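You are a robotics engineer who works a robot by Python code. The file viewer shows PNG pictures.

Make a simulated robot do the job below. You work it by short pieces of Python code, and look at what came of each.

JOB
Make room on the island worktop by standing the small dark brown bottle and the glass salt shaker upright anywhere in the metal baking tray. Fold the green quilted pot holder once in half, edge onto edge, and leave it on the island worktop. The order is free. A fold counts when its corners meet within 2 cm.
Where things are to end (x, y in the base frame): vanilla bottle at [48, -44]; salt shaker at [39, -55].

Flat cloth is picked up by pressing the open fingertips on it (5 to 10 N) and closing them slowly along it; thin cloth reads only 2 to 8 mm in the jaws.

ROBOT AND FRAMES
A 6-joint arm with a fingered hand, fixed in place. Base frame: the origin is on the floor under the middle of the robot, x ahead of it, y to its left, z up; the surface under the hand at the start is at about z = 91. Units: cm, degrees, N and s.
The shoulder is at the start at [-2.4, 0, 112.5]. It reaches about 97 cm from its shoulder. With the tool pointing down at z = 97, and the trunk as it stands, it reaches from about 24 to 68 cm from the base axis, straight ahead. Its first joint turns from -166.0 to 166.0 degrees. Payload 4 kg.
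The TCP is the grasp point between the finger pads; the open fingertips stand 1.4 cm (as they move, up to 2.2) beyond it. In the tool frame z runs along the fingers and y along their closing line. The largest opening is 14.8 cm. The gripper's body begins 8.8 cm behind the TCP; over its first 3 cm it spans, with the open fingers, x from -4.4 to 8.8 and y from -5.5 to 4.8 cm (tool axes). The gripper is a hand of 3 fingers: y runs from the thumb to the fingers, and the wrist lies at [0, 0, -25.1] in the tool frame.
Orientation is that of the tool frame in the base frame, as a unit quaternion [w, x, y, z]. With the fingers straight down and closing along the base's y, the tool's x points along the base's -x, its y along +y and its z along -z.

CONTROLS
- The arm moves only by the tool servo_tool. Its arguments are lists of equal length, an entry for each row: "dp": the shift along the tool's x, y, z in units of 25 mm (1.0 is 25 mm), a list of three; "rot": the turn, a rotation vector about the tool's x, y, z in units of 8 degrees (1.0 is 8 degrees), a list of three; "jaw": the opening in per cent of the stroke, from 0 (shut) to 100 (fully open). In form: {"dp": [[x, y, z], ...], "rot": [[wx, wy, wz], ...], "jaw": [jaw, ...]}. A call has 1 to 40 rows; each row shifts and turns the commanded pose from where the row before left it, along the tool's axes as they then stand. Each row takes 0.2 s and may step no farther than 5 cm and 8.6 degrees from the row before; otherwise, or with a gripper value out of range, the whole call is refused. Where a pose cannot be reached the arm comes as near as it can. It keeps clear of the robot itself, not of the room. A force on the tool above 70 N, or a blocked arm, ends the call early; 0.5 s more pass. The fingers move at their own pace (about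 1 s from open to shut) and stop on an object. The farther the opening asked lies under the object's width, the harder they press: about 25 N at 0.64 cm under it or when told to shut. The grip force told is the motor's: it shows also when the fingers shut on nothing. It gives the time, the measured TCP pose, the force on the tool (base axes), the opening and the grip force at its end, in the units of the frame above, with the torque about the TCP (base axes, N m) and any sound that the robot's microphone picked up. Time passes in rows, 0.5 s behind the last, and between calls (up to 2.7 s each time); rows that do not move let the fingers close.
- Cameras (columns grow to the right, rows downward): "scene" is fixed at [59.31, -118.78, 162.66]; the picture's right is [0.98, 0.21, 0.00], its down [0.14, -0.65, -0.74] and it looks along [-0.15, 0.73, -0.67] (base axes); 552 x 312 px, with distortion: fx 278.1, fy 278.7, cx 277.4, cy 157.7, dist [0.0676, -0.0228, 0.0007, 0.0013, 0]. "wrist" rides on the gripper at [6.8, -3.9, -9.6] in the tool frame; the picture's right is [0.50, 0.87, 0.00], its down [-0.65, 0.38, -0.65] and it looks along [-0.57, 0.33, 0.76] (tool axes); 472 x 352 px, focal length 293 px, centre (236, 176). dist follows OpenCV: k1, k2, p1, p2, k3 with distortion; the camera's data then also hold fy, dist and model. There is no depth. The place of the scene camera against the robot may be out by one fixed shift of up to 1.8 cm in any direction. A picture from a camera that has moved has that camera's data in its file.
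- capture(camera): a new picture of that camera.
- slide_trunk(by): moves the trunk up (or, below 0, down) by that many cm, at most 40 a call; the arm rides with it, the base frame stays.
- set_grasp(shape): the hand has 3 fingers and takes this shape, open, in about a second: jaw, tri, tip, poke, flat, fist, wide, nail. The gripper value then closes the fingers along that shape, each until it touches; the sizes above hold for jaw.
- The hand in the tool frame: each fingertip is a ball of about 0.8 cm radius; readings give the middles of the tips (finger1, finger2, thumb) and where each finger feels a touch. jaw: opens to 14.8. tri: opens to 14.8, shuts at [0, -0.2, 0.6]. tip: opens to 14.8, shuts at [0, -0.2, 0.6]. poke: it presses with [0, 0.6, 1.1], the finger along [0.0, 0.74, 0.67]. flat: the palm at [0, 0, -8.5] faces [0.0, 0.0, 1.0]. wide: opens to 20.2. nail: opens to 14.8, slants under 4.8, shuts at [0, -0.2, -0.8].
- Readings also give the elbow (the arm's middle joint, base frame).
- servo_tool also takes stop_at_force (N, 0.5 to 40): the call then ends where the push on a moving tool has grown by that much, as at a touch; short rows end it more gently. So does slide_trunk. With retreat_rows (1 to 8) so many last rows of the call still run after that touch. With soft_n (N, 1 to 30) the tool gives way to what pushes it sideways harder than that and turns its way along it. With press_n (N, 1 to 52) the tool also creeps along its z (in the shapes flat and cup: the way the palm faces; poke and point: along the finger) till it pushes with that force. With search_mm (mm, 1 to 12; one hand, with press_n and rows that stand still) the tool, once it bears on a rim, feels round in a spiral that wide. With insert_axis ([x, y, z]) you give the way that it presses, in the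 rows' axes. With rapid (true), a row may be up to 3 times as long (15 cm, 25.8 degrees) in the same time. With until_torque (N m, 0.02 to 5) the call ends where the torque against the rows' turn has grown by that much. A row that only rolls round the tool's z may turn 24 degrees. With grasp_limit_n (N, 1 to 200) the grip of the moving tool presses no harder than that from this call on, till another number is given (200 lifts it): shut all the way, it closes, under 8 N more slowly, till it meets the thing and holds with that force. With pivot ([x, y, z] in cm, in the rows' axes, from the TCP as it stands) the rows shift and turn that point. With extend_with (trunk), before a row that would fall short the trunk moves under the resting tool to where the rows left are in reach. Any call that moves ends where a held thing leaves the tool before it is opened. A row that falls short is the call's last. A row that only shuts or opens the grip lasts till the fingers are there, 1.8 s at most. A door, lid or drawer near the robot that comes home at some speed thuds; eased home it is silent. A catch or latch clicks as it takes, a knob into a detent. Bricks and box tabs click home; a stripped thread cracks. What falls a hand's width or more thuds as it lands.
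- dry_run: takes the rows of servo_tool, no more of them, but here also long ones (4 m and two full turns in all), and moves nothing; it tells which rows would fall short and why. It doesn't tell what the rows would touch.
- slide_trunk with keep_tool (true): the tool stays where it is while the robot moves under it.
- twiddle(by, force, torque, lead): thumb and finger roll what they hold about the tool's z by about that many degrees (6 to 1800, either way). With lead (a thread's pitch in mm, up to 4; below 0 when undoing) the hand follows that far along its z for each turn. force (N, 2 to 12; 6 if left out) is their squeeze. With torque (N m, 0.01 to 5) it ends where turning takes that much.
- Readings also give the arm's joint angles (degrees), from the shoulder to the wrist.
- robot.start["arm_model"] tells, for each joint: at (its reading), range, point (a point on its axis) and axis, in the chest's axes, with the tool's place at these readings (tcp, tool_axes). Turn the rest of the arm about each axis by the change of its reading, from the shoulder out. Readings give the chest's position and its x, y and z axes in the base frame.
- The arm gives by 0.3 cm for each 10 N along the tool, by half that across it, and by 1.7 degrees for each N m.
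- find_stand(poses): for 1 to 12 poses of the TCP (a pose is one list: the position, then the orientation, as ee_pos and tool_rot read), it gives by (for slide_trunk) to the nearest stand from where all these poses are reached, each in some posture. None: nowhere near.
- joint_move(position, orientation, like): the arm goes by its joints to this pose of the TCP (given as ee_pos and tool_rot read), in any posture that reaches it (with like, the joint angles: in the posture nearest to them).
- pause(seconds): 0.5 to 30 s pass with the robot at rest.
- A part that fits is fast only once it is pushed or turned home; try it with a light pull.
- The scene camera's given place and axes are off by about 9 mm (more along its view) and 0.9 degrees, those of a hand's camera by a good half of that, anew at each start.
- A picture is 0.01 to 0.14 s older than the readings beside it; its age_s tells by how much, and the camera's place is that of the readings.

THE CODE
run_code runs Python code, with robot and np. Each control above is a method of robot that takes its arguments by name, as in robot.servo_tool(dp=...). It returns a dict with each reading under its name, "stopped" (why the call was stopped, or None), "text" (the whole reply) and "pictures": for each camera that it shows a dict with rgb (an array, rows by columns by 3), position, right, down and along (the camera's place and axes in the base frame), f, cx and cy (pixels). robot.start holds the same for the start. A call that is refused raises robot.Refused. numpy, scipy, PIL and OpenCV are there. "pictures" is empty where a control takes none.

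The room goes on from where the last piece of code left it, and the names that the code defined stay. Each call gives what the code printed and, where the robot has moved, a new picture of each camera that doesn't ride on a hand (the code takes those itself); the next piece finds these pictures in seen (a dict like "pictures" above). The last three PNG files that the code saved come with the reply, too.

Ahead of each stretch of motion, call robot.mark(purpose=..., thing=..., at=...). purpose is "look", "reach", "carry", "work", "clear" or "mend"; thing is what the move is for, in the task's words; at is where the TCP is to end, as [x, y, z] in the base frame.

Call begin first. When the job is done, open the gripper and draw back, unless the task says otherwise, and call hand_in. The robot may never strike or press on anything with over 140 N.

Request:
begin()

```text
The code runs in /workdir/runs/start0.
time_s: 0.0
ee_pos: [38.19, -32.08, 119.15]
tool_rot: [-0.001, 0.0, 1.0, 0.0]
ft_force: [-0.2, 1.5, 0.2]
torque: [-0.01, 0.03, 0.03]
finger_gap: 14.76
grasp_force: 0.0
shape: jaw
fingertips: [[7.13, 4.12, 0.64], [-7.1, 4.14, 0.59], [-0.05, -8.16, 0.57]]
joint angles: [41.6, 15.4, 0.0, 78.2, 5.1, 80.7, -132.2]
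elbow: [12.3, -8.91, 146.1]
trunk travel left (down, up): [-27.5, 4.2]
chest position: [-5.37, 0.08, 113.04]
chest axes: [[0.9912, -0.0002, -0.1322], [0.0002, 1.0, 0.0], [0.1322, 0.0, 0.9912]]
at 0 s; pictures: scene
```

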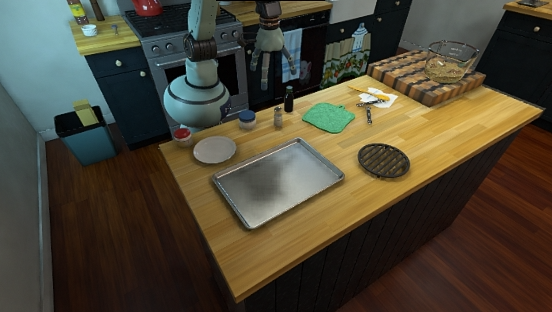

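```python
import numpy as np, cv2
from PIL import Image
print(robot.start.keys())
for k,v in robot.start.items():
    if k not in ('pictures','text'): print(k,v)
s=robot.capture(camera="scene"); w=robot.capture(camera="wrist")
print(s.keys())
S0=s['pictures']['scene']; W0=w['pictures']['wrist']
for P in (S0,W0):
    print({k:v for k,v in P.items() if k!='rgb'})
def save(P,name,box=None,sc=3):
    im=Image.fromarray(P['rgb'] if isinstance(P,dict) else P)
    if box: im=im.crop(box)
    im=im.resize((int(im.width*sc),int(im.height*sc)),Image.BICUBIC); im.save(name)
save(S0,'s0.png',None,3); save(S0,'s0c.png',(220,70,400,170),8); save(W0,'w0.png',None,3)
```

```text
dict_keys(['stopped', 'text', 'time_s', 'ee_pos', 'tool_rot', 'ft_force', 'torque', 'finger_gap', 'grasp_force', 'shape', 'fingertips', 'joint angles', 'elbow', 'trunk travel left (down, up)', 'chest position', 'chest axes', 'pictures', 'arm_model'])
stopped None
time_s 0.0
ee_pos [38.19, -32.08, 119.15]
tool_rot [-0.001, 0.0, 1.0, 0.0]
ft_force [-0.2, 1.5, 0.2]
torque [-0.01, 0.03, 0.03]
finger_gap 14.76
grasp_force 0.0
shape jaw
fingertips [[7.13, 4.12, 0.64], [-7.1, 4.14, 0.59], [-0.05, -8.16, 0.57]]
joint angles [41.6, 15.4, 0.0, 78.2, 5.1, 80.7, -132.2]
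elbow [12.3, -8.91, 146.1]
trunk travel left (down, up) [-27.5, 4.2]
chest position [-5.37, 0.08, 113.04]
chest axes [[0.9912, -0.0002, -0.1322], [0.0002, 1.0, 0.0], [0.1322, 0.0, 0.9912]]
arm_model {'at': [41.64, 15.36, 0.0, 78.22, 5.13, 80.73, -132.21], 'range': [[-164.0, 164.0], [-84.0, 118.0], [0.0, 0.0], [2.0, 147.0], [-164.0, 164.0], [-115.0, 115.0], [-172.0, 172.0]], 'point': [[3.0, 0.0, -16.75], [3.0, 0.0, 0.0], [5.22, -1.98, 10.83], [13.15, -9.02, 35.1], [21.58, -16.52, 38.2], [39.11, -32.1, 36.73], [40.04, -32.1, 29.8]], 'axis': [[0.0, 0.0, -1.0], [0.6644, 0.7474, 0.0], [0.0, 0.0, 0.0], [0.6644, 0.7474, 0.0], [0.7459, -0.6631, -0.0624], [0.6659, 0.7407, 0.0893], [0.133, -0.0001, -0.9911]], 'slides': [False, False, False, False, False, False, False], 'tcp': [42.44, -32.1, 11.89], 'tool_axes': [[-0.9911, 0.0, -0.133], [0.0, 1.0, -0.0001], [0.133, -0.0001, -0.9911]]}
dict_keys(['stopped', 'text', 'taken', 'pictures'])
{'position': array([  59.31, -118.78,  162.66]), 'right': array([0.978 , 0.2087, 0.    ]), 'down': array([ 0.1397, -0.6548, -0.7428]), 'along': array([-0.155 ,  0.7265, -0.6695]), 'f': 278.1, 'cx': 277.4, 'cy': 157.7, 'fy': 278.7, 'dist': array([ 0.0676, -0.0228,  0.0007,  0.0013,  0.    ]), 'model': 'radial', 'age_s': 0.038}
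{'position': array([ 31.46, -35.94, 128.71]), 'right': array([-4.985e-01,  8.668e-01, -5.000e-04]), 'down': array([0.6555, 0.3774, 0.6541]), 'along': array([ 0.5672,  0.3258, -0.7563]), 'f': 292.7, 'cx': 236.0, 'cy': 176.0, 'age_s': 0.045}
at 0 s; pictures: s0.png, s0c.png, w0.png
```

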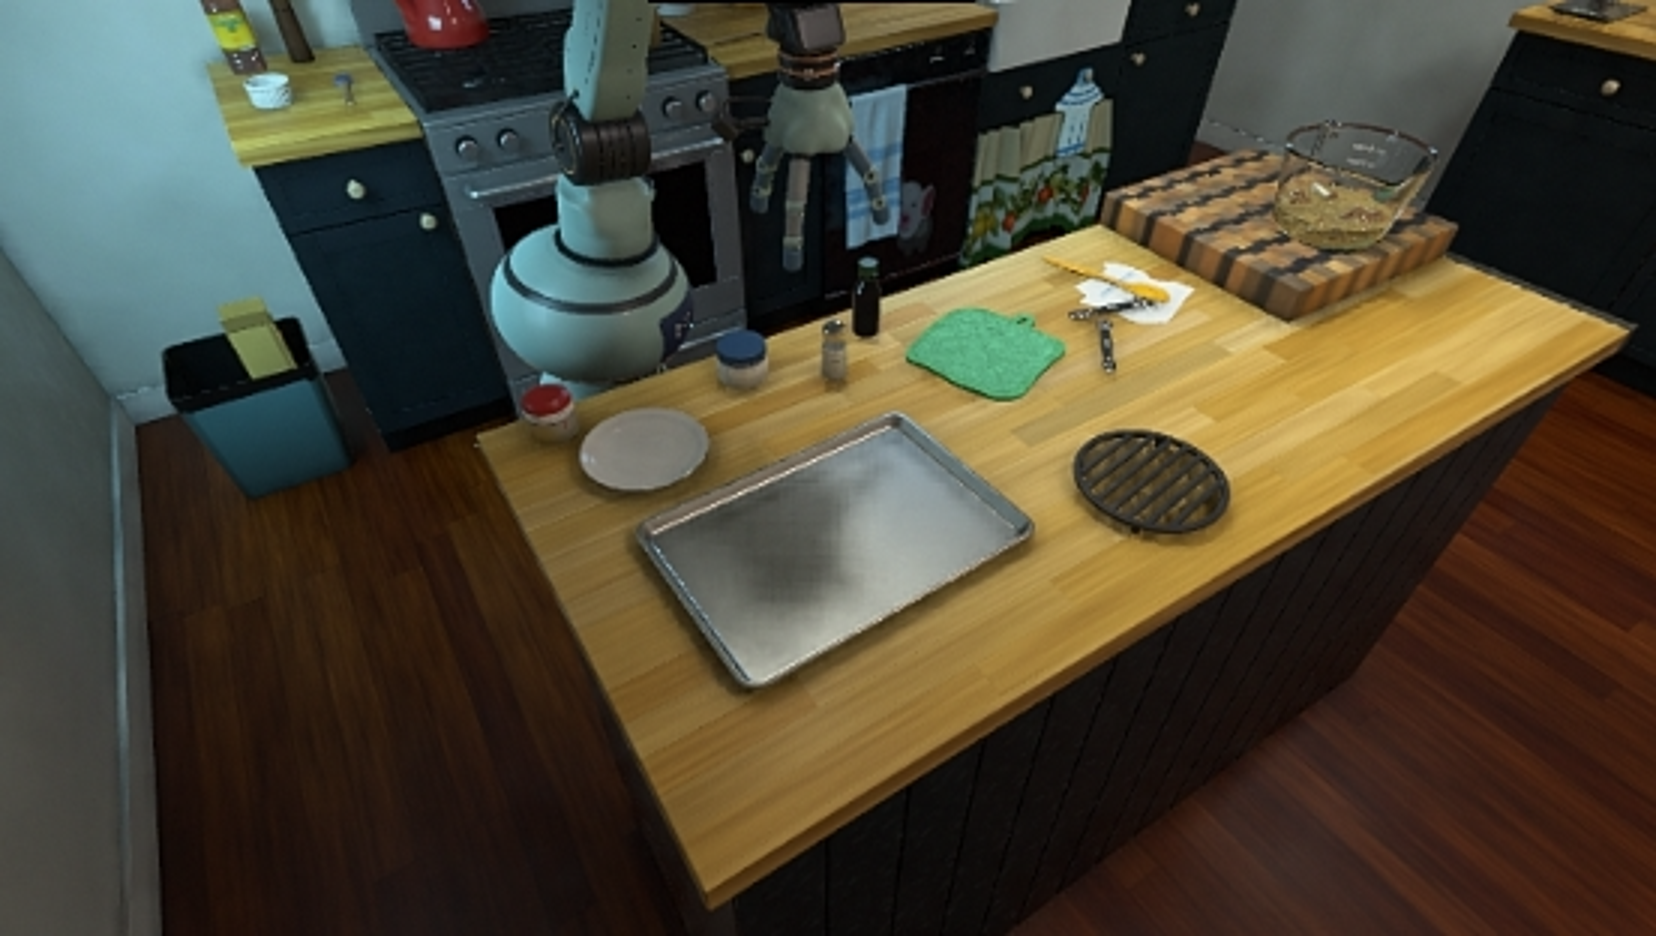

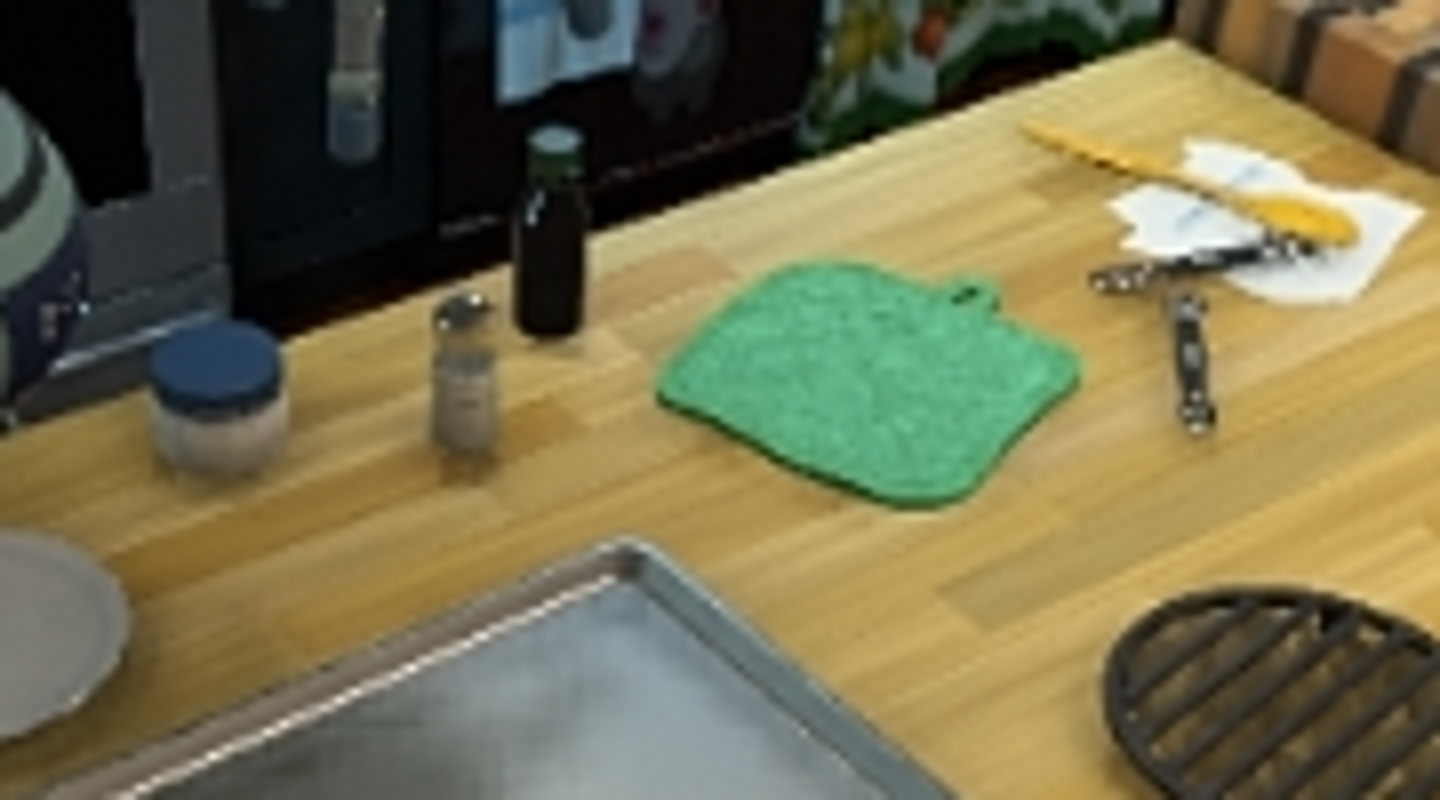

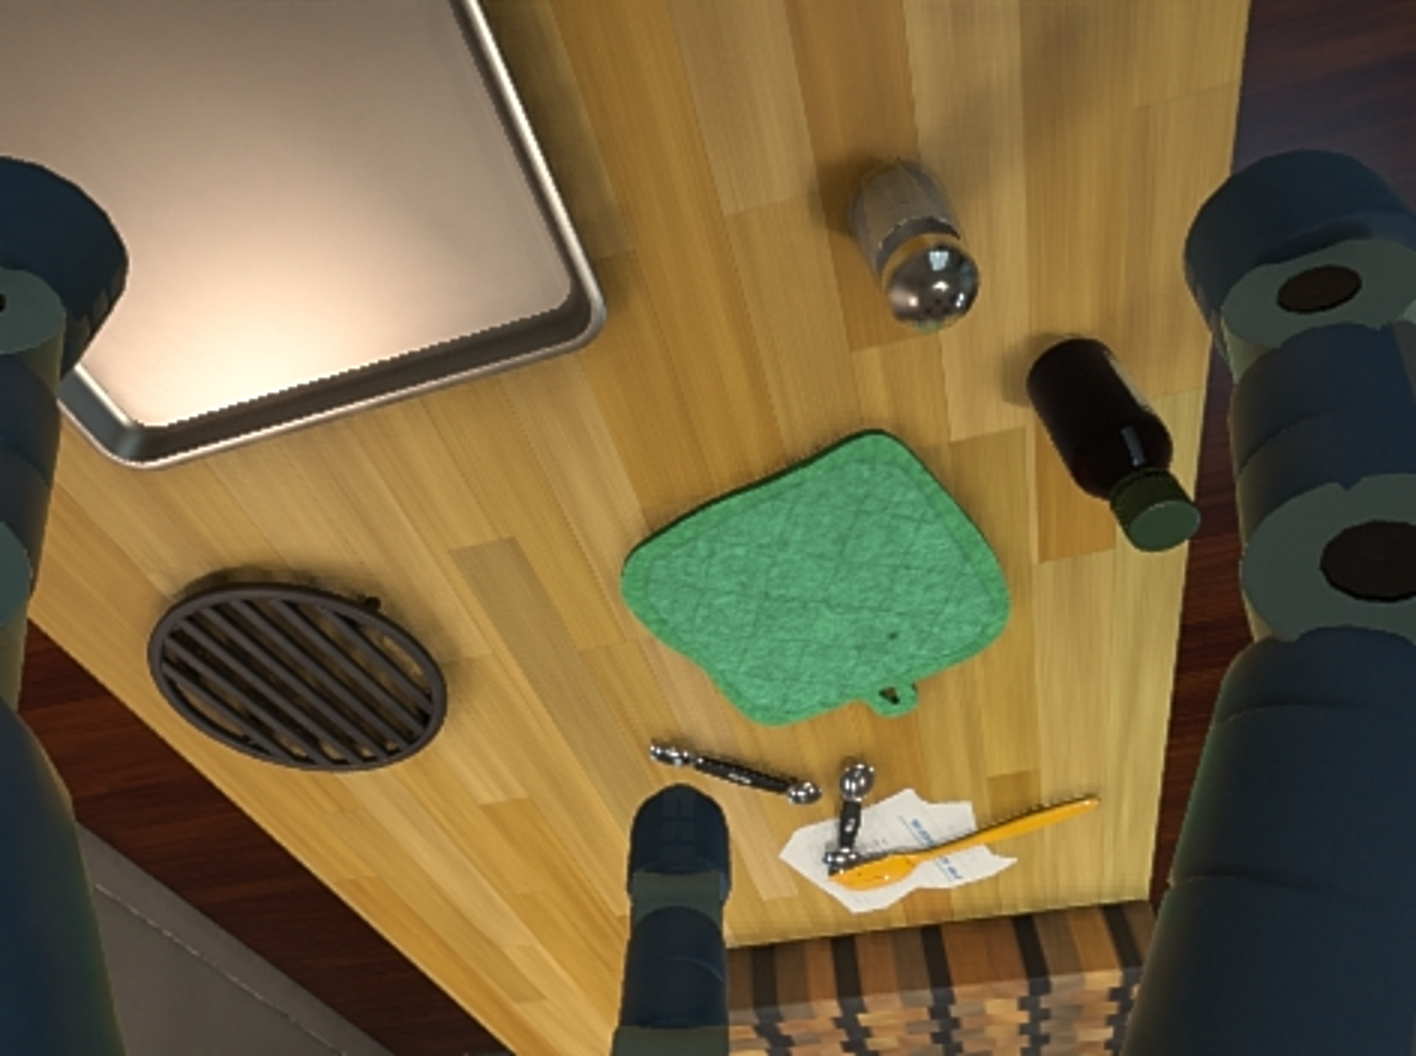

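```python
from scipy.spatial.transform import Rotation as Rot
def ray(P,u,v):
    fy=P.get('fy',P['f'])
    K=np.array([[P['f'],0,P['cx']],[0,fy,P['cy']],[0,0,1]])
    d=P.get('dist',None)
    if d is not None:
        x,y=cv2.undistortPoints(np.array([[[u,v]]],float),K,np.array(d,float))[0,0]
    else: x,y=(u-P['cx'])/P['f'],(v-P['cy'])/fy
    r=P['along']+x*P['right']+y*P['down']; return np.array(P['position']),r/np.linalg.norm(r)
def onz(P,u,v,z):
    o,r=ray(P,u,v); return o+r*(z-o[2])/r[2]
def proj(P,X):
    X=np.atleast_2d(np.array(X,float))-P['position']
    c=np.stack([X@P['right'],X@P['down'],X@P['along']],1)
    K=np.array([[P['f'],0,P['cx']],[0,P.get('fy',P['f']),P['cy']],[0,0,1]])
    d=P.get('dist',np.zeros(5))
    return cv2.projectPoints(c,np.zeros(3),np.zeros(3),K,np.array(d,float))[0][:,0]
def tri(obs):
    A=np.zeros((3,3));b=np.zeros(3);rs=[]
    for P,u,v in obs:
        o,r=ray(P,u,v);M=np.eye(3)-np.outer(r,r);A+=M;b+=M@o;rs.append((o,M))
    X=np.linalg.solve(A,b);return X,[round(float(np.linalg.norm(M@(X-o))),2) for o,M in rs]
def ortho(P,xr,yr,z,ppc=20):
    xs=np.arange(xr[0],xr[1],1/ppc);ys=np.arange(yr[1],yr[0],-1/ppc)
    X,Y=np.meshgrid(xs,ys);pts=np.stack([X.ravel(),Y.ravel(),np.full(X.size,z)],1)
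    Xc=pts-P['position'];c=np.stack([Xc@P['right'],Xc@P['down'],Xc@P['along']],1)
    x=c[:,0]/c[:,2];y=c[:,1]/c[:,2]
    d=P.get('dist',None)
    if d is not None:
        r2=x*x+y*y;k=1+d[0]*r2+d[1]*r2*r2+d[4]*r2**3
        x,y=x*k+2*d[2]*x*y+d[3]*(r2+2*x*x),y*k+d[2]*(r2+2*y*y)+2*d[3]*x*y
    u=(x*P['f']+P['cx']);v=(y*P.get('fy',P['f'])+P['cy']);u[c[:,2]<=0]=-10
    im=cv2.remap(P['rgb'],u.reshape(X.shape).astype('f4'),v.reshape(X.shape).astype('f4'),cv2.INTER_CUBIC)
    im=np.ascontiguousarray(im)
    for gx in range(int(np.ceil(xr[0]/5)*5),int(xr[1])+1,5):
        c_=int((gx-xr[0])*ppc);ov=im.copy();cv2.line(ov,(c_,0),(c_,im.shape[0]),(255,255,255),1);im=cv2.addWeighted(ov,.4,im,.6,0);cv2.putText(im,str(gx),(c_+2,14),0,.5,(255,255,0),1)
    for gy in range(int(np.ceil(yr[0]/5)*5),int(yr[1])+1,5):
        r_=int((yr[1]-gy)*ppc);ov=im.copy();cv2.line(ov,(0,r_),(im.shape[1],r_),(255,255,255),1);im=cv2.addWeighted(ov,.4,im,.6,0);cv2.putText(im,str(gy),(2,r_-2),0,.5,(255,255,0),1)
    return im
def sc(x,y): return ((x+.5)/8-.5+220,(y+.5)/8-.5+70)
def wc(x,y): return ((x+.5)/3-.5,(y+.5)/3-.5)
print('bottle top',tri([(S0,*sc(557,140)),(W0,*wc(1163,523))]))
print('shaker top',tri([(S0,*sc(463,303)),(W0,*wc(936,296))]))
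print('loop',tri([(S0,*sc(967,294)),(W0,*wc(890,694))]))
print('tray corner',tri([(S0,*sc(625,540)),(W0,*wc(603,322))]))
print('spoon tip',tri([(S0,*sc(1022,130)),(W0,*wc(1098,800))]))
print('paper',tri([(S0,*sc(1425,210)),(W0,*wc(857,912))]))
Image.fromarray(ortho(S0,(10,90),(-80,10),91,13)).save('o1.png')
Image.fromarray(ortho(W0,(10,90),(-80,10),91,13)).save('o2.png')
save(W0,'w0c.png',(260,40,420,200),8)
```

```text
bottle top (array([ 41.31058935, -11.35070392, 104.84542307]), [0.34, 0.34])
shaker top (array([ 38.97722223, -23.07780983, 101.99741481]), [0.09, 0.09])
loop (array([64.29540415, -3.77128917, 93.6925108 ]), [0.31, 0.31])
tray corner (array([ 49.009601  , -31.07423787,  94.58783989]), [0.17, 0.17])
spoon tip (array([66.85193427, 17.38292474, 93.294231  ]), [0.33, 0.33])
paper (array([91.14453259, 13.52434323, 92.4159853 ]), [0.26, 0.26])
at 0 s; pictures: o1.png, o2.png, w0c.png
```

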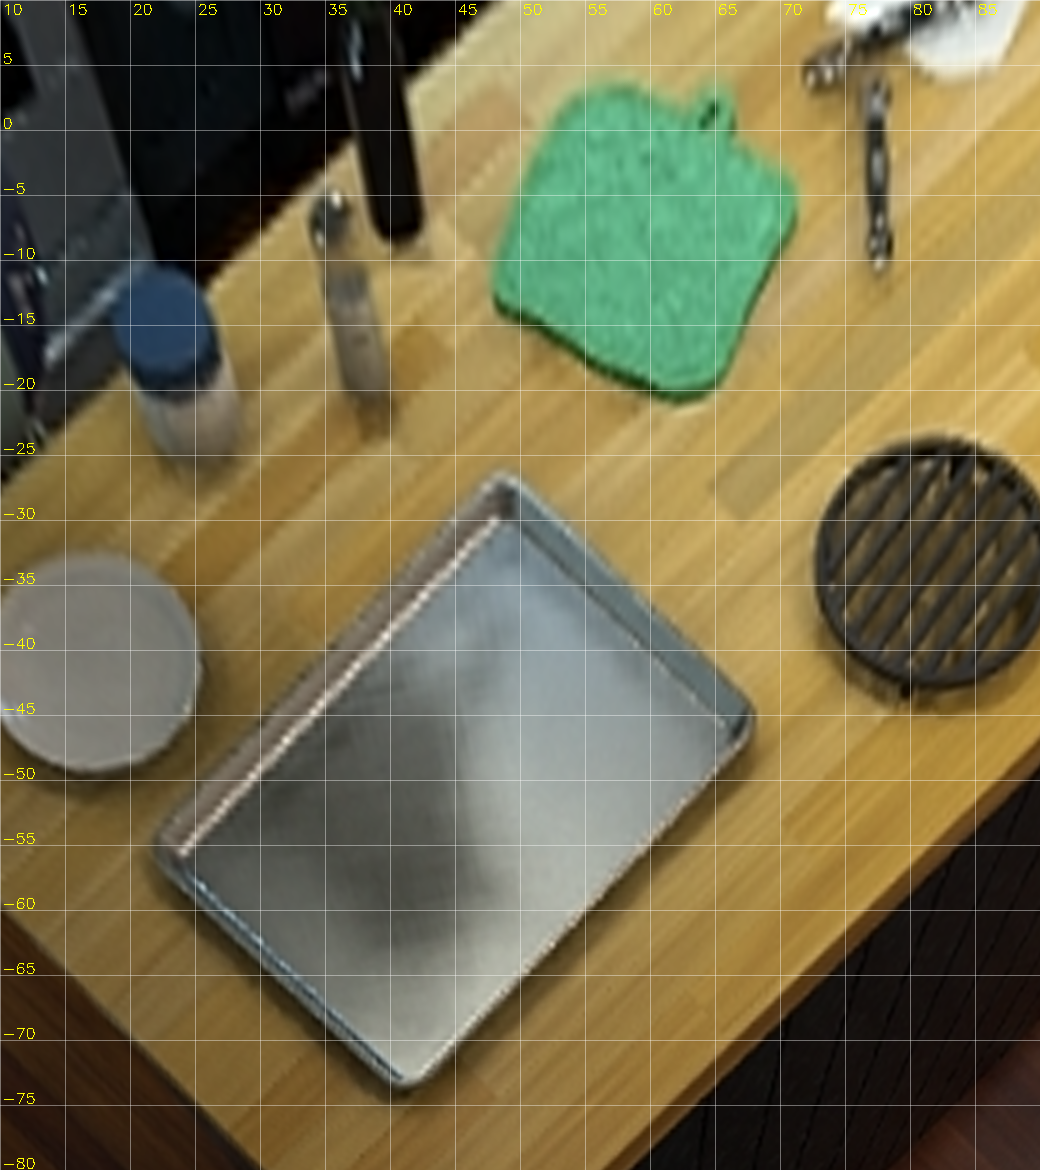

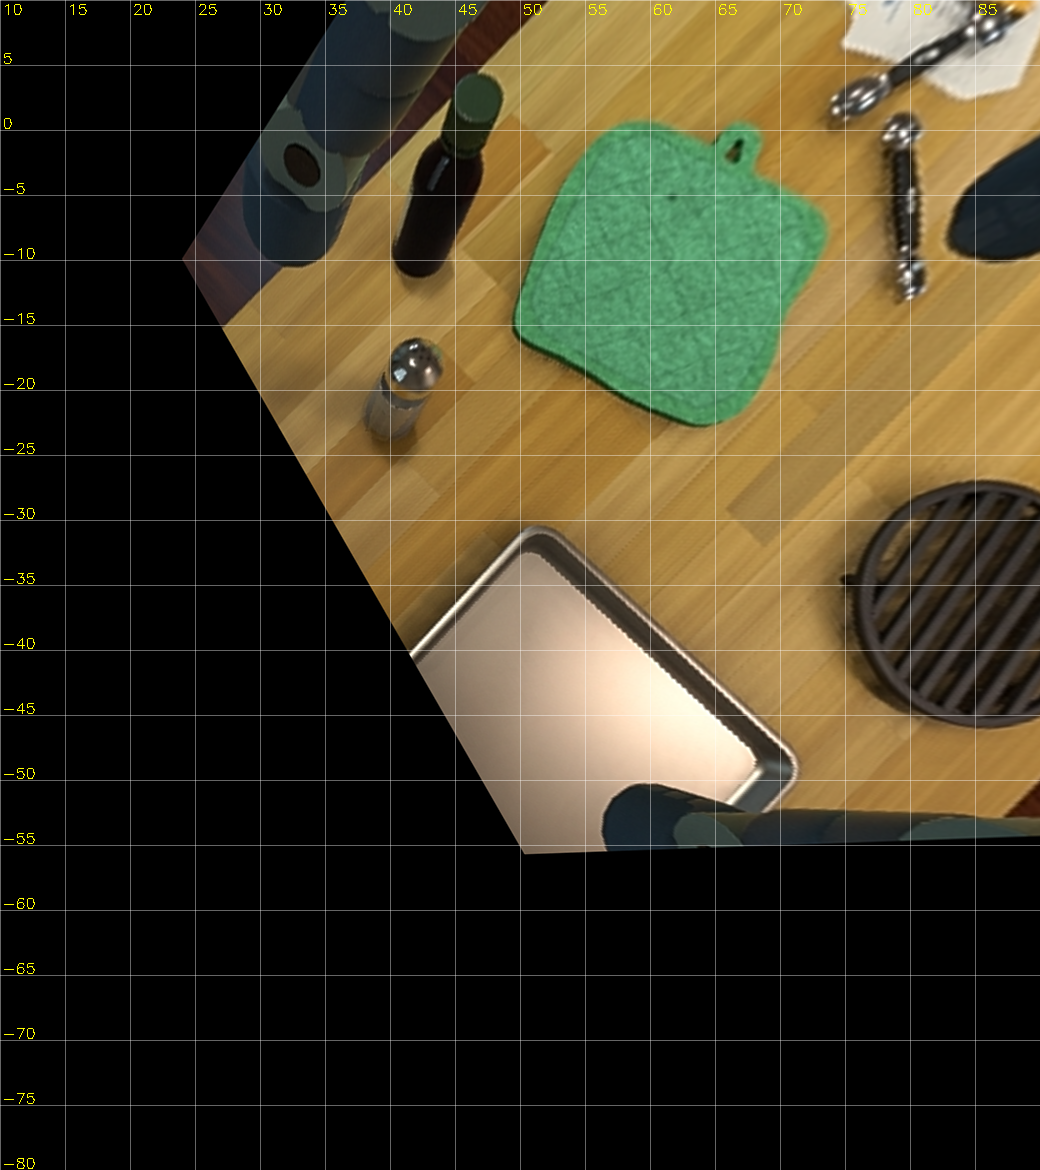

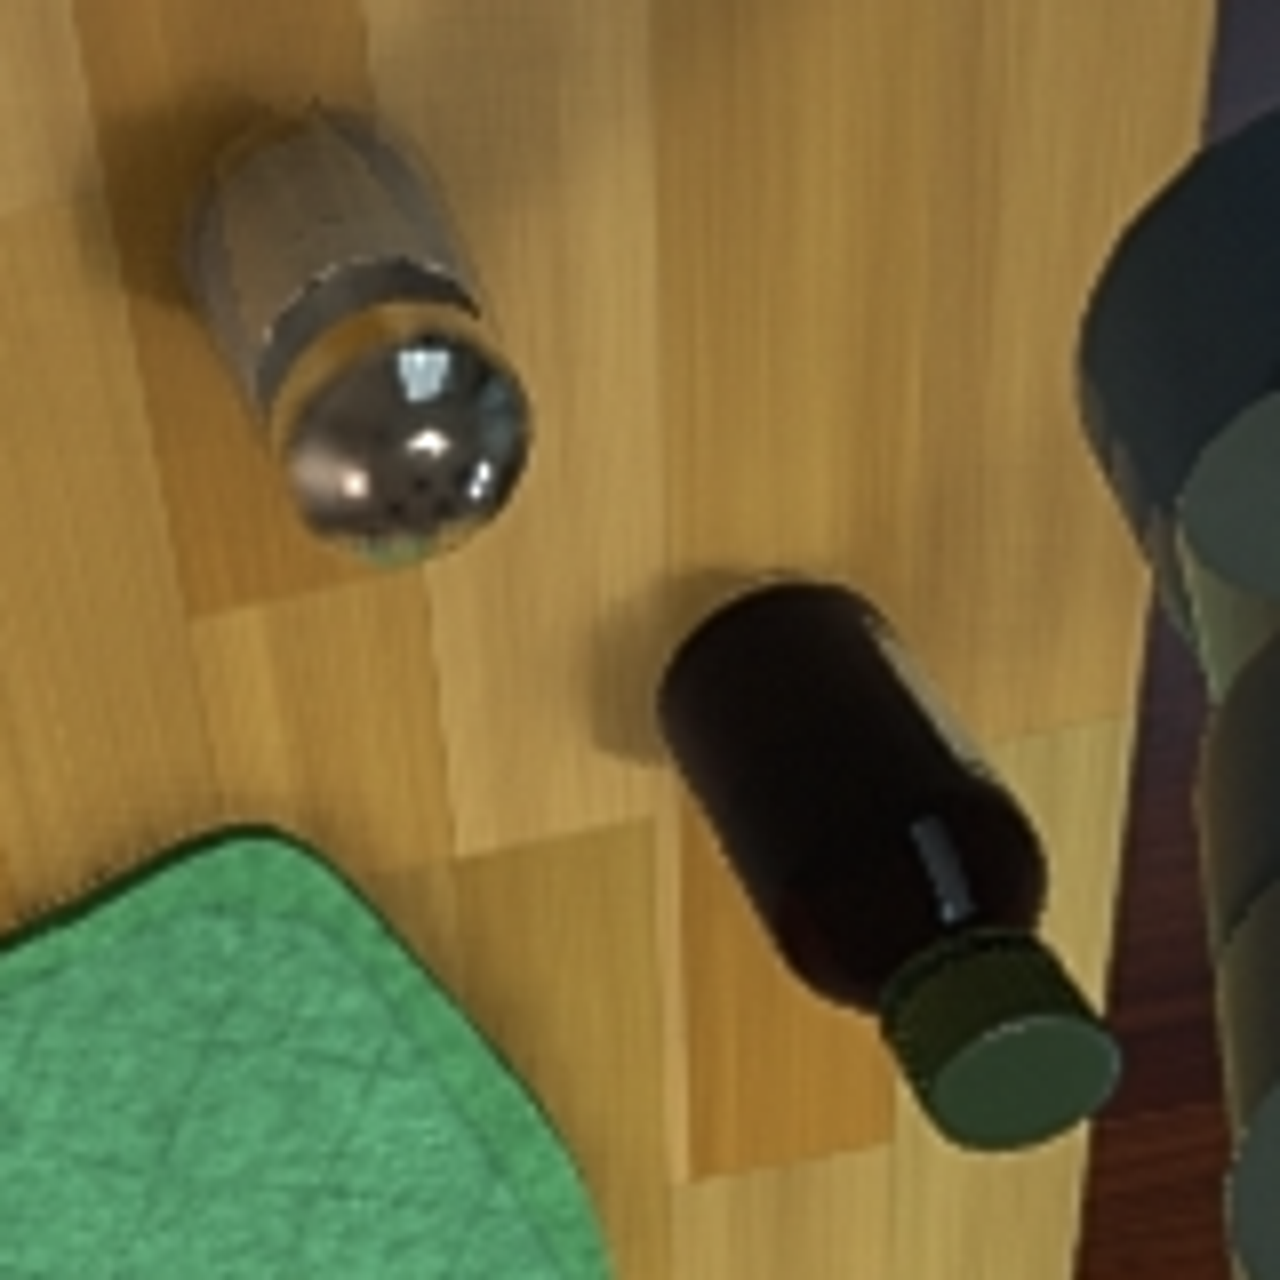

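```python
def Rq(q): return Rot.from_quat([q[1],q[2],q[3],q[0]])
def qR(R): x,y,z,w=R.as_quat(); return [float(w),float(x),float(y),float(z)]
last=robot.start
def tipsW(r): return np.array(r['ee_pos'])+Rq(r['tool_rot']).apply(np.array(r['fingertips']))
def overlay(P,pts,name,box=None,sc_=6,rad=None):
    if box is None: box=(0,0,P['rgb'].shape[1],P['rgb'].shape[0])
    im=np.array(Image.fromarray(P['rgb']).crop(box).resize((int((box[2]-box[0])*sc_),int((box[3]-box[1])*sc_)),Image.BICUBIC))
    pts=np.atleast_2d(pts)
    for X,(u,v) in zip(pts,proj(P,pts)):
        c=(int((u+.5-box[0])*sc_),int((v+.5-box[1])*sc_))
        if abs(c[0])>1e4 or abs(c[1])>1e4: continue
        cv2.circle(im,c,2,(255,0,0),-1)
        if rad: cv2.circle(im,c,int(rad*P['f']/((X-P['position'])@P['along'])*sc_),(255,0,0),1)
    Image.fromarray(im).save(name)
overlay(S0,tipsW(last),'a.png',(230,0,320,100),10,0.8)
overlay(W0,tipsW(last),'b.png',None,2.5,0.8)
def down(yaw): return Rot.from_euler('z',yaw,degrees=True)*Rq([0,0,1,0])
def rows_from(p0,R0,poses):
    dp=[];rot=[];p=np.array(p0,float);R=R0
    for q,Q in poses:
        dp.append((R.inv().apply(np.array(q)-p)/2.5).tolist());rot.append((np.degrees((R.inv()*Q).as_rotvec())/8).tolist());p=np.array(q,float);R=Q
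    return dp,rot
def dry(poses,r=None):
    r=r or last
    dp,rot=rows_from(r['ee_pos'],Rq(r['tool_rot']),poses)
    return robot.dry_run(dp=dp,rot=rot,jaw=[50]*len(dp))['text']
print(dry([([39,-23,108],down(0)),([39,-23,97],down(0)),([39,-23,106],down(0)),([39,-55,106],down(0)),([39,-55,97],down(0)),([39,-55,108],down(0)),([41,-11,110],down(0)),([41,-11,98],down(0)),([48,-44,106],down(0)),([48,-44,98],down(0)),([48,-44,110],down(0))]))
print(dry([([52,-8,100],down(0)),([52,-8,92],down(0)),([62,-11,100],down(0)),([70,-15,93],down(0))]))
```

```text
every row is in reach
fingertips at the last pose, as now bent (base frame): [[41.0, -39.9, 109.4], [55.2, -39.9, 109.4], [48.1, -52.2, 109.4]]
would fall short: row 4 (row 4: the arm is stretched; short by 2.5 cm and 0.0 degrees; no clear posture reaches the last pose from here; it does with the tool turned by [0.0, -30.0, 0.0] degrees about the base axes; with extend_with the robot looks for a place from which the rows are in reach)
fingertips at the last pose, as now bent (base frame): [[63.0, -10.9, 92.4], [77.2, -10.9, 92.5], [70.1, -23.2, 92.5]]
at 0 s; pictures: scene, a.png, b.png
```

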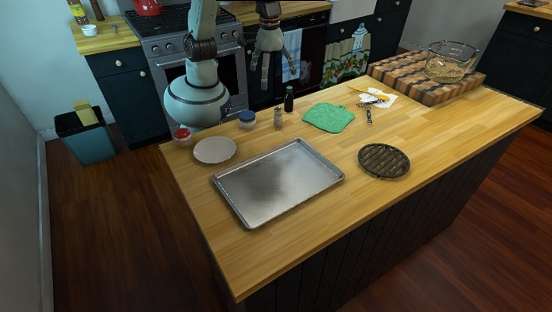

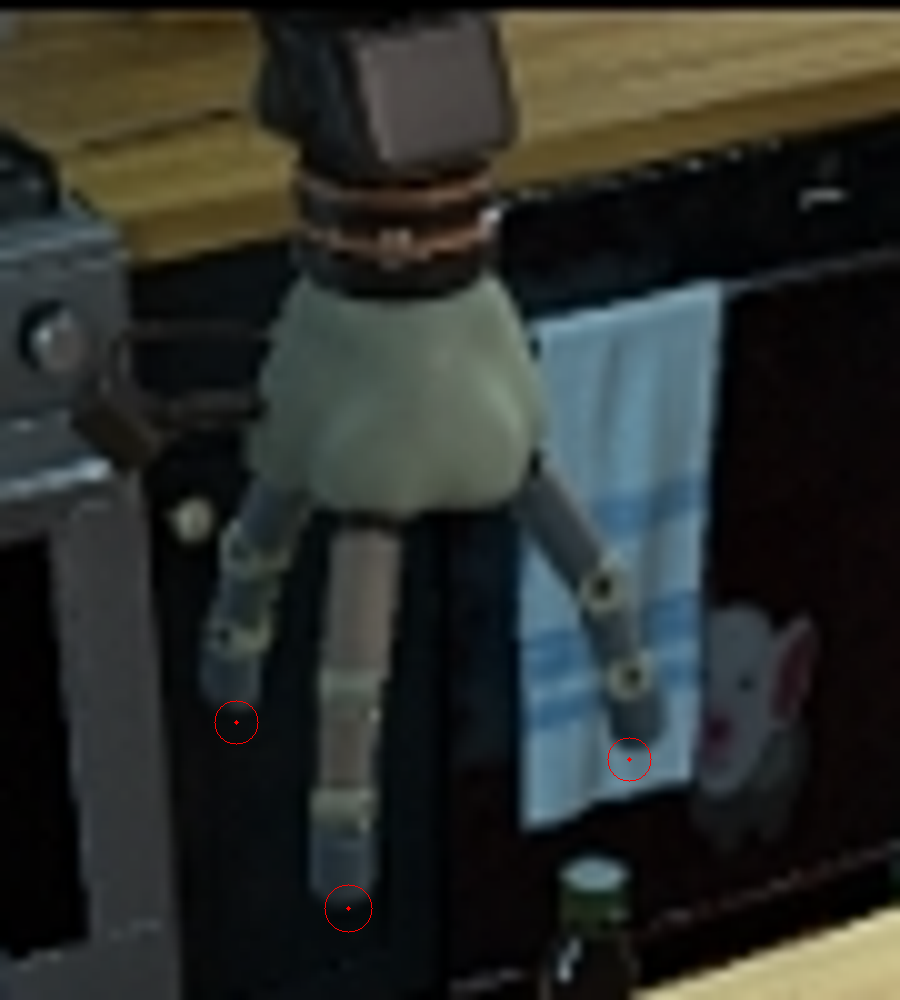

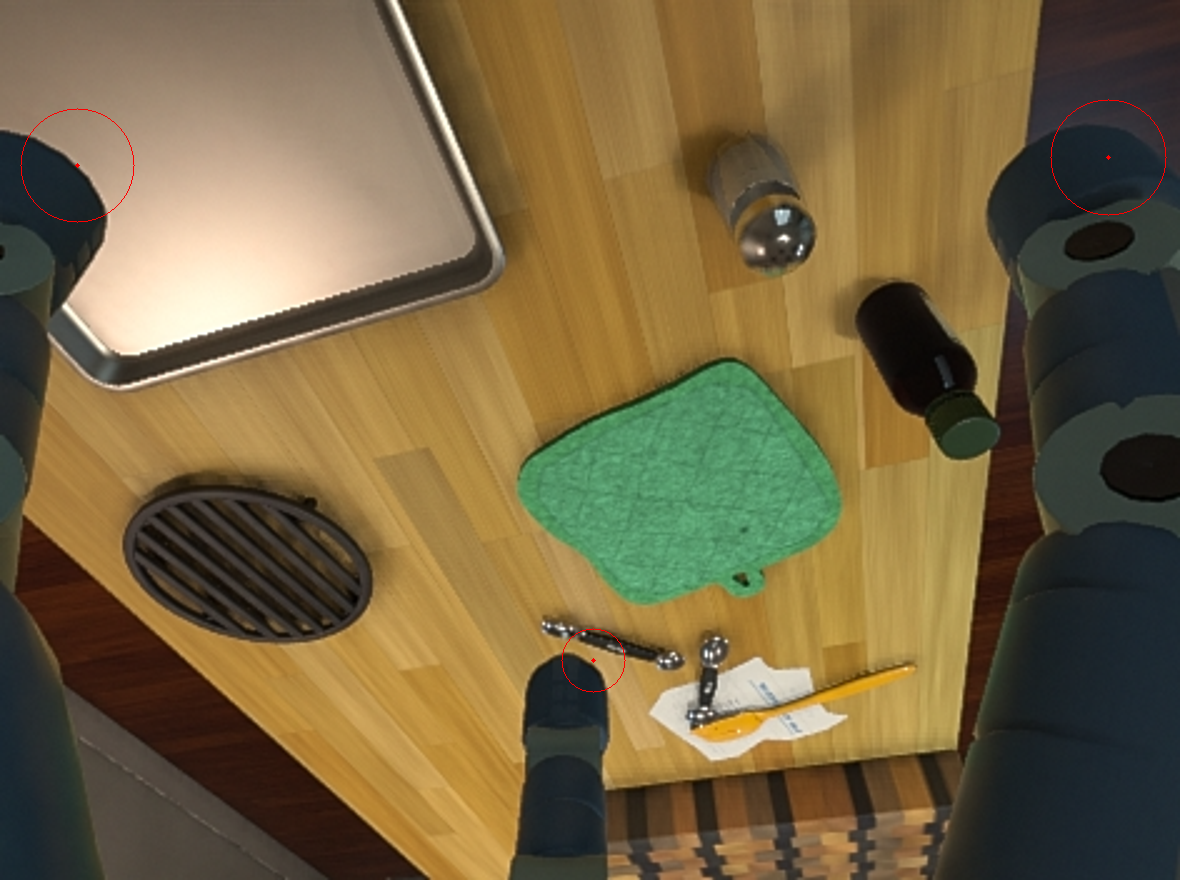

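```python
from scipy.spatial.transform import Slerp
from scipy.interpolate import CubicSpline, PchipInterpolator
LOG=[]; WV=[(W0,robot.start)]; SV=[(S0,robot.start)]
def show(r):
    print({k:r[k] for k in ('stopped','time_s','ee_pos','tool_rot','ft_force','torque','finger_gap','grasp_force','fingertips') if k in r})
    ex=[k for k in r if k not in robot.start]
    if ex: print({k:r[k] for k in ex})
def path(way,Rend=None,step=2.6,n=None,r0=None,blend=3.0,p0=None,R0=None):
    """smooth path through corner points (corners rounded), eased at both ends"""
    r0=r0 or last
    p0=np.array(r0['ee_pos'] if p0 is None else p0,float);R0=R0 if R0 is not None else Rq(r0['tool_rot']);Rend=Rend if Rend is not None else R0
    W=[p0]+[np.array(w,float) for w in way];pts=[W[0]]
    for i in range(1,len(W)-1):
        a,b,c=W[i-1],W[i],W[i+1];d1=min(blend,np.linalg.norm(b-a)/2);d2=min(blend,np.linalg.norm(c-b)/2)
        s=b+(a-b)/np.linalg.norm(a-b)*d1;e=b+(c-b)/np.linalg.norm(c-b)*d2
        for t in np.linspace(0,1,12): pts.append((1-t)**2*s+2*t*(1-t)*b+t*t*e)
    pts.append(W[-1]);pts=np.array(pts);L=np.r_[0,np.cumsum(np.linalg.norm(np.diff(pts,axis=0),axis=1))]
    ang=np.degrees((R0.inv()*Rend).magnitude())
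    if n is None: n=int(max(3,np.ceil(L[-1]/step*1.3),np.ceil(ang/7.5*1.34)))
    t=np.linspace(0,1,401);v=np.clip(np.minimum(t,1-t)/0.25,0,1);v=v*v*(3-2*v)*0.85+0.15;s=np.cumsum(v);s=(s-s[0])/(s[-1]-s[0])
    ss=np.interp(np.arange(1,n+1)/n,t,s);sl=Slerp([0,1],Rot.concatenate([R0,Rend]))
    return [(np.array([np.interp(u*L[-1],L,pts[:,k]) for k in range(3)]),sl(min(u,1))) for u in ss]
JAW=100
def run(poses,jaw=None,p0=None,R0=None,**kw):
    global last,JAW
    dp,rot=rows_from(last['ee_pos'] if p0 is None else p0,Rq(last['tool_rot']) if R0 is None else R0,poses)
    if jaw is None: jaw=JAW
    J=list(np.linspace(JAW,jaw,len(dp)+1)[1:]) if np.isscalar(jaw) else list(jaw)
    r=robot.servo_tool(dp=dp,rot=rot,jaw=[float(j) for j in J],**kw);JAW=J[-1];last=r;LOG.append(r);show(r);return r
def wshot(name=None,sc_=2.5):
    P=robot.capture(camera='wrist')['pictures']['wrist'];WV.append((P,last))
    if name: save(P,name,None,sc_)
    return P
def sshot(name=None,box=None,sc_=6):
    P=robot.capture(camera='scene')['pictures']['scene'];SV.append((P,last))
    if name: save(P,name,box,sc_)
    return P
robot.mark(purpose="reach",thing="glass salt shaker",at=[39.3,-22,96.5])
run(path([[39.3,-22,112],[39.3,-22,106.5]],down(0),blend=4),jaw=58)
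W1=wshot('w1.png',3);S1=sshot('s1.png',(220,20,340,150),8)
```

```text
{'stopped': None, 'time_s': 2.3, 'ee_pos': [39.31, -21.96, 106.46], 'tool_rot': [-0.001, 0.0, 1.0, 0.0], 'ft_force': [-0.5, -0.1, -0.2], 'torque': [0.0, -0.01, -0.02], 'finger_gap': 9.17, 'grasp_force': 0.0, 'fingertips': [[4.52, 2.51, 0.65], [-4.49, 2.55, 0.64], [-0.05, -5.39, 0.53]]}
{"joints allow a turn about the tool's z of": [290.0, -50.0]}
at 2 s; pictures: scene, w1.png, s1.png
```

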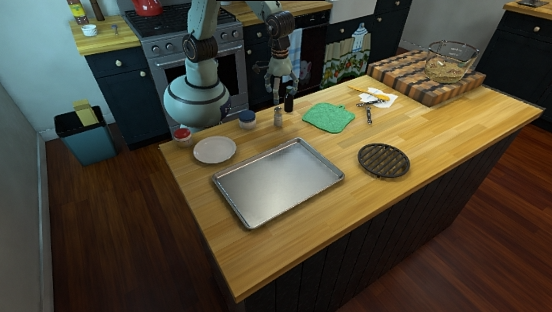

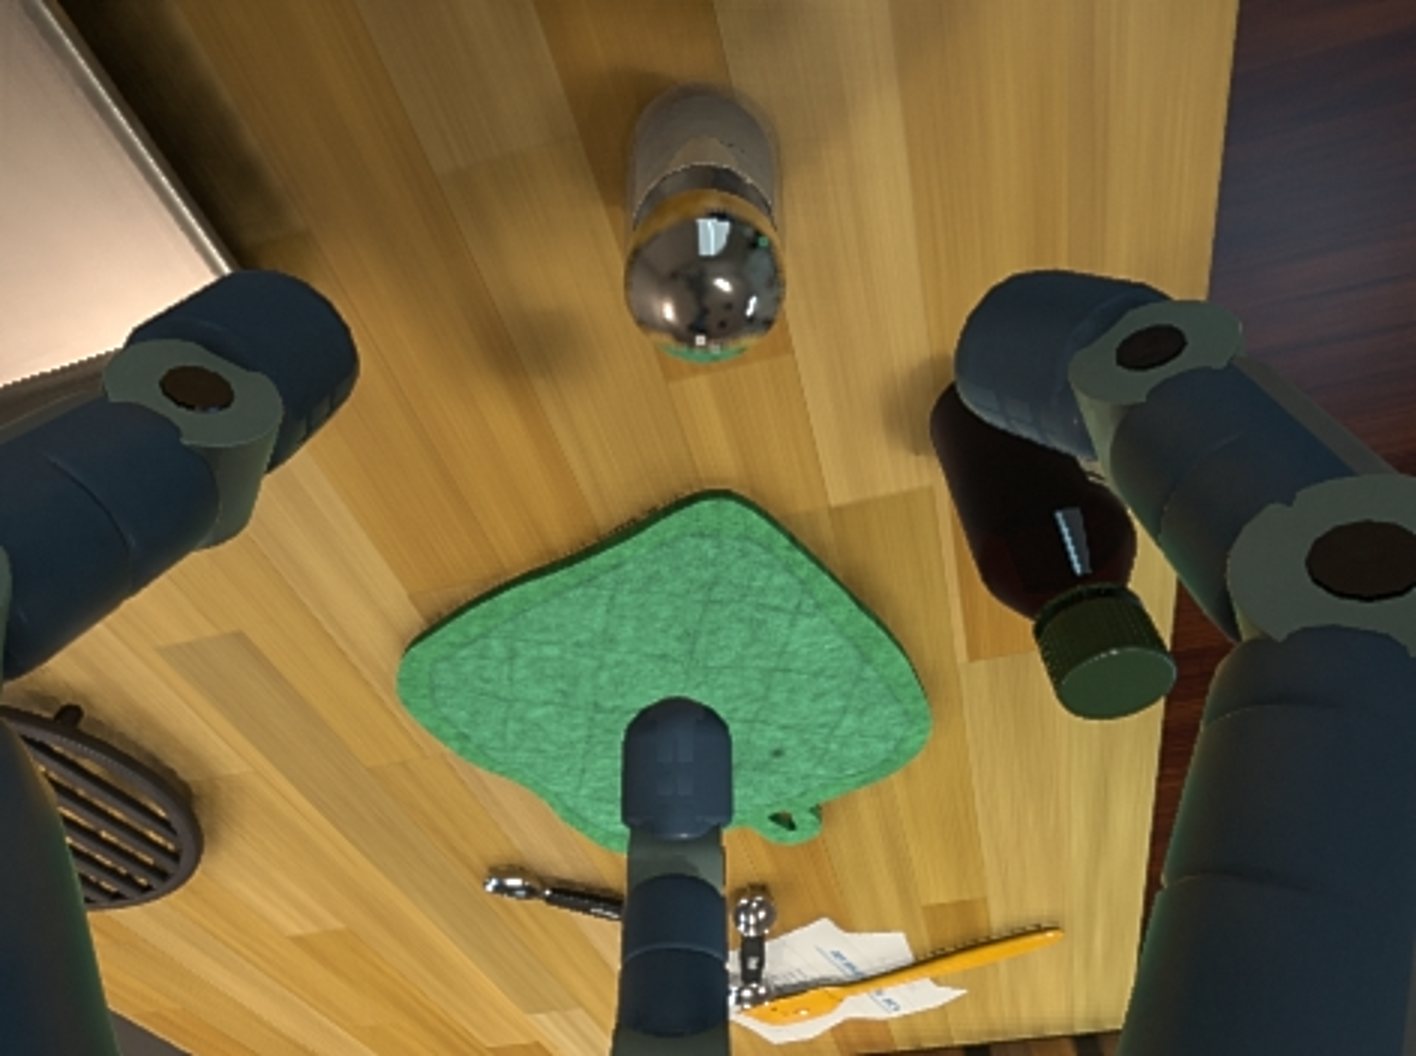

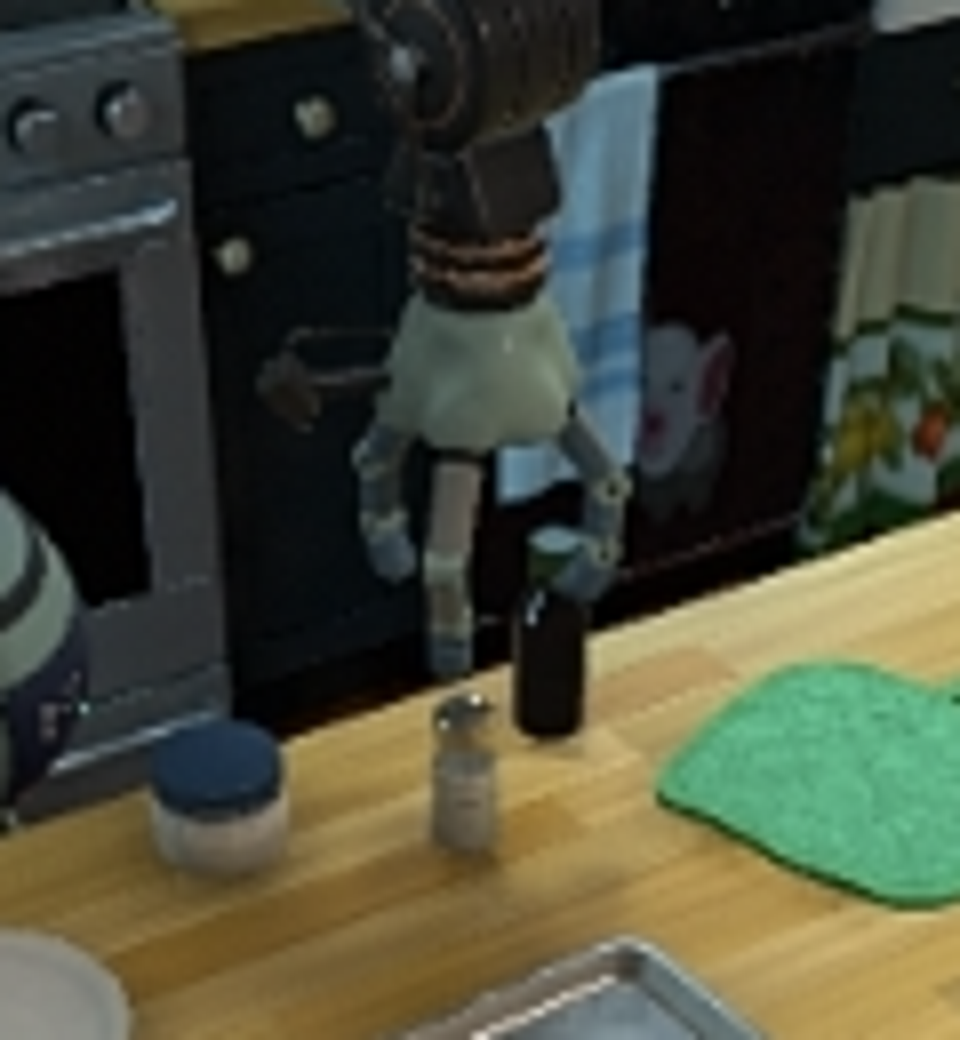

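```python
for nm,a,b in [('bottle top',(1163,523),(1116,683)),('shaker dome c',(931,281),(705,280)),('shaker holes',(940,305),(706,318)),('loop',(890,694),(783,821)),('spot',(893,636),(776,753)),('plank',(1040,562),(969,661)),('plank2',(851,351),(667,381)),('plank3',(451,551),(160,649)),('plank4',(1023,429),(932,487)),('spoon',(1098,800),(1062,933))]:
    X,e=tri([(W0,*wc(*a)),(W1,*wc(*b))]);print(nm,X.round(2),e)
overlay(W1,tipsW(last),'b.png',None,2.5,0.8)
def cyl(c,r,zs,n=24): return np.array([[c[0]+r*np.cos(a),c[1]+r*np.sin(a),z] for z in zs for a in np.linspace(0,2*np.pi,n,endpoint=False)])
overlay(S1,tipsW(last),'a.png',(240,40,320,140),10,0.8)
```

```text
bottle top [ 42.04  -9.13 102.29] [0.02, 0.02]
shaker dome c [ 39.61 -21.94  98.57] [0.05, 0.05]
shaker holes [ 39.69 -21.85 100.14] [0.1, 0.1]
loop [65.67 -2.46 91.82] [0.03, 0.03]
spot [61.09 -5.78 91.71] [0.08, 0.08]
plank [52.72 -0.9  90.17] [0.05, 0.05]
plank2 [ 46.34 -19.54  91.1 ] [0.1, 0.1]
plank3 [ 68.24 -31.92  91.37] [0.07, 0.07]
plank4 [46.18 -8.22 89.65] [0.12, 0.12]
spoon [68.48 19.8  91.29] [0.01, 0.01]
at 2 s; pictures: b.png, a.png
```

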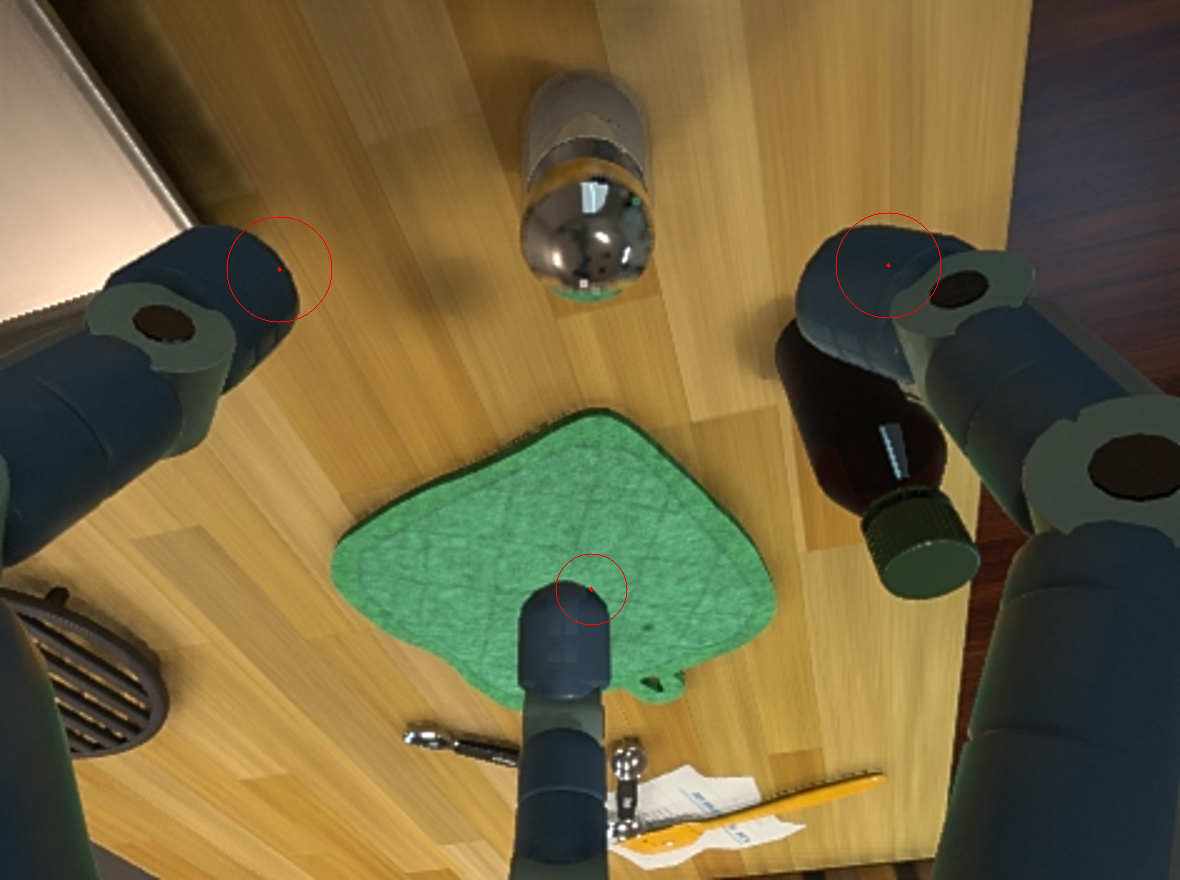

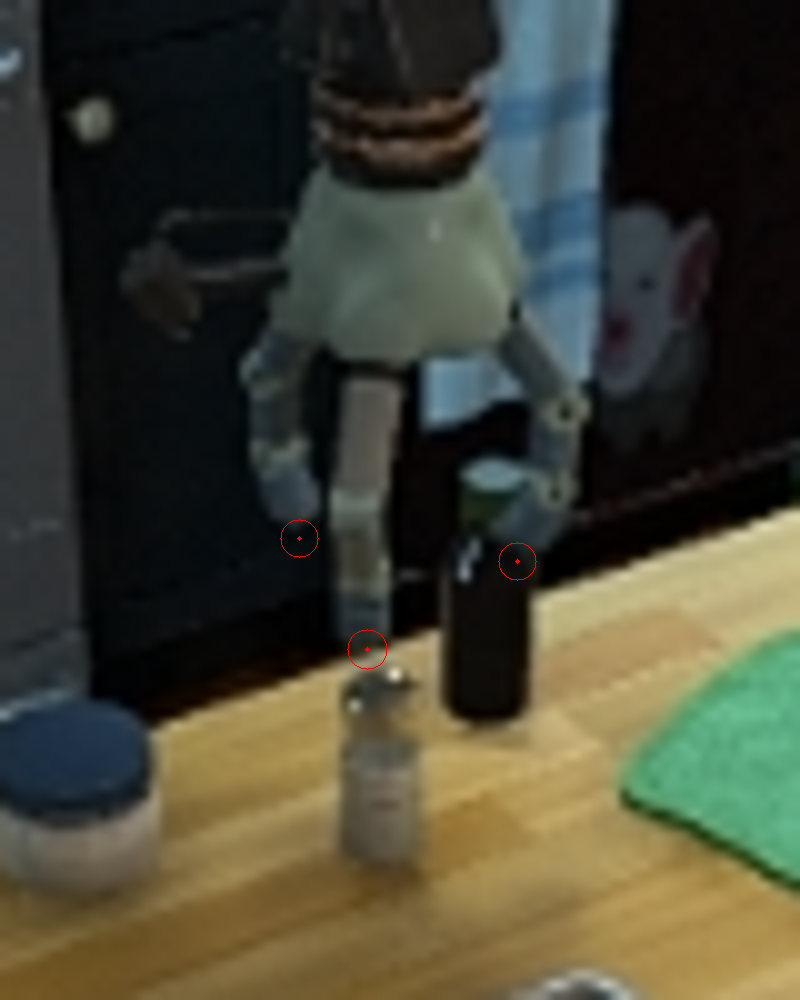

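```python
robot.mark(purpose="reach",thing="glass salt shaker",at=[39.1,-21.5,96.4])
P_=path([[39.1,-21.5,96.4]],down(0),n=7)
run(P_,jaw=[55,52,50,48,47,46,45])
W2=wshot('w2.png',2.5);S2=sshot('s2.png',(240,50,330,150),8)
```

```text
{'stopped': None, 'time_s': 4.1, 'ee_pos': [39.24, -21.56, 96.37], 'tool_rot': [-0.001, 0.0, 1.0, 0.0], 'ft_force': [-0.9, 0.4, 0.1], 'torque': [-0.01, -0.04, 0.02], 'finger_gap': 6.71, 'grasp_force': 0.1, 'fingertips': [[3.56, 2.0, 0.42], [-3.64, 2.02, 0.48], [-0.03, -4.07, 0.6]]}
{"joints allow a turn about the tool's z of": [290.0, -50.0]}
at 4 s; pictures: scene, w2.png, s2.png
```

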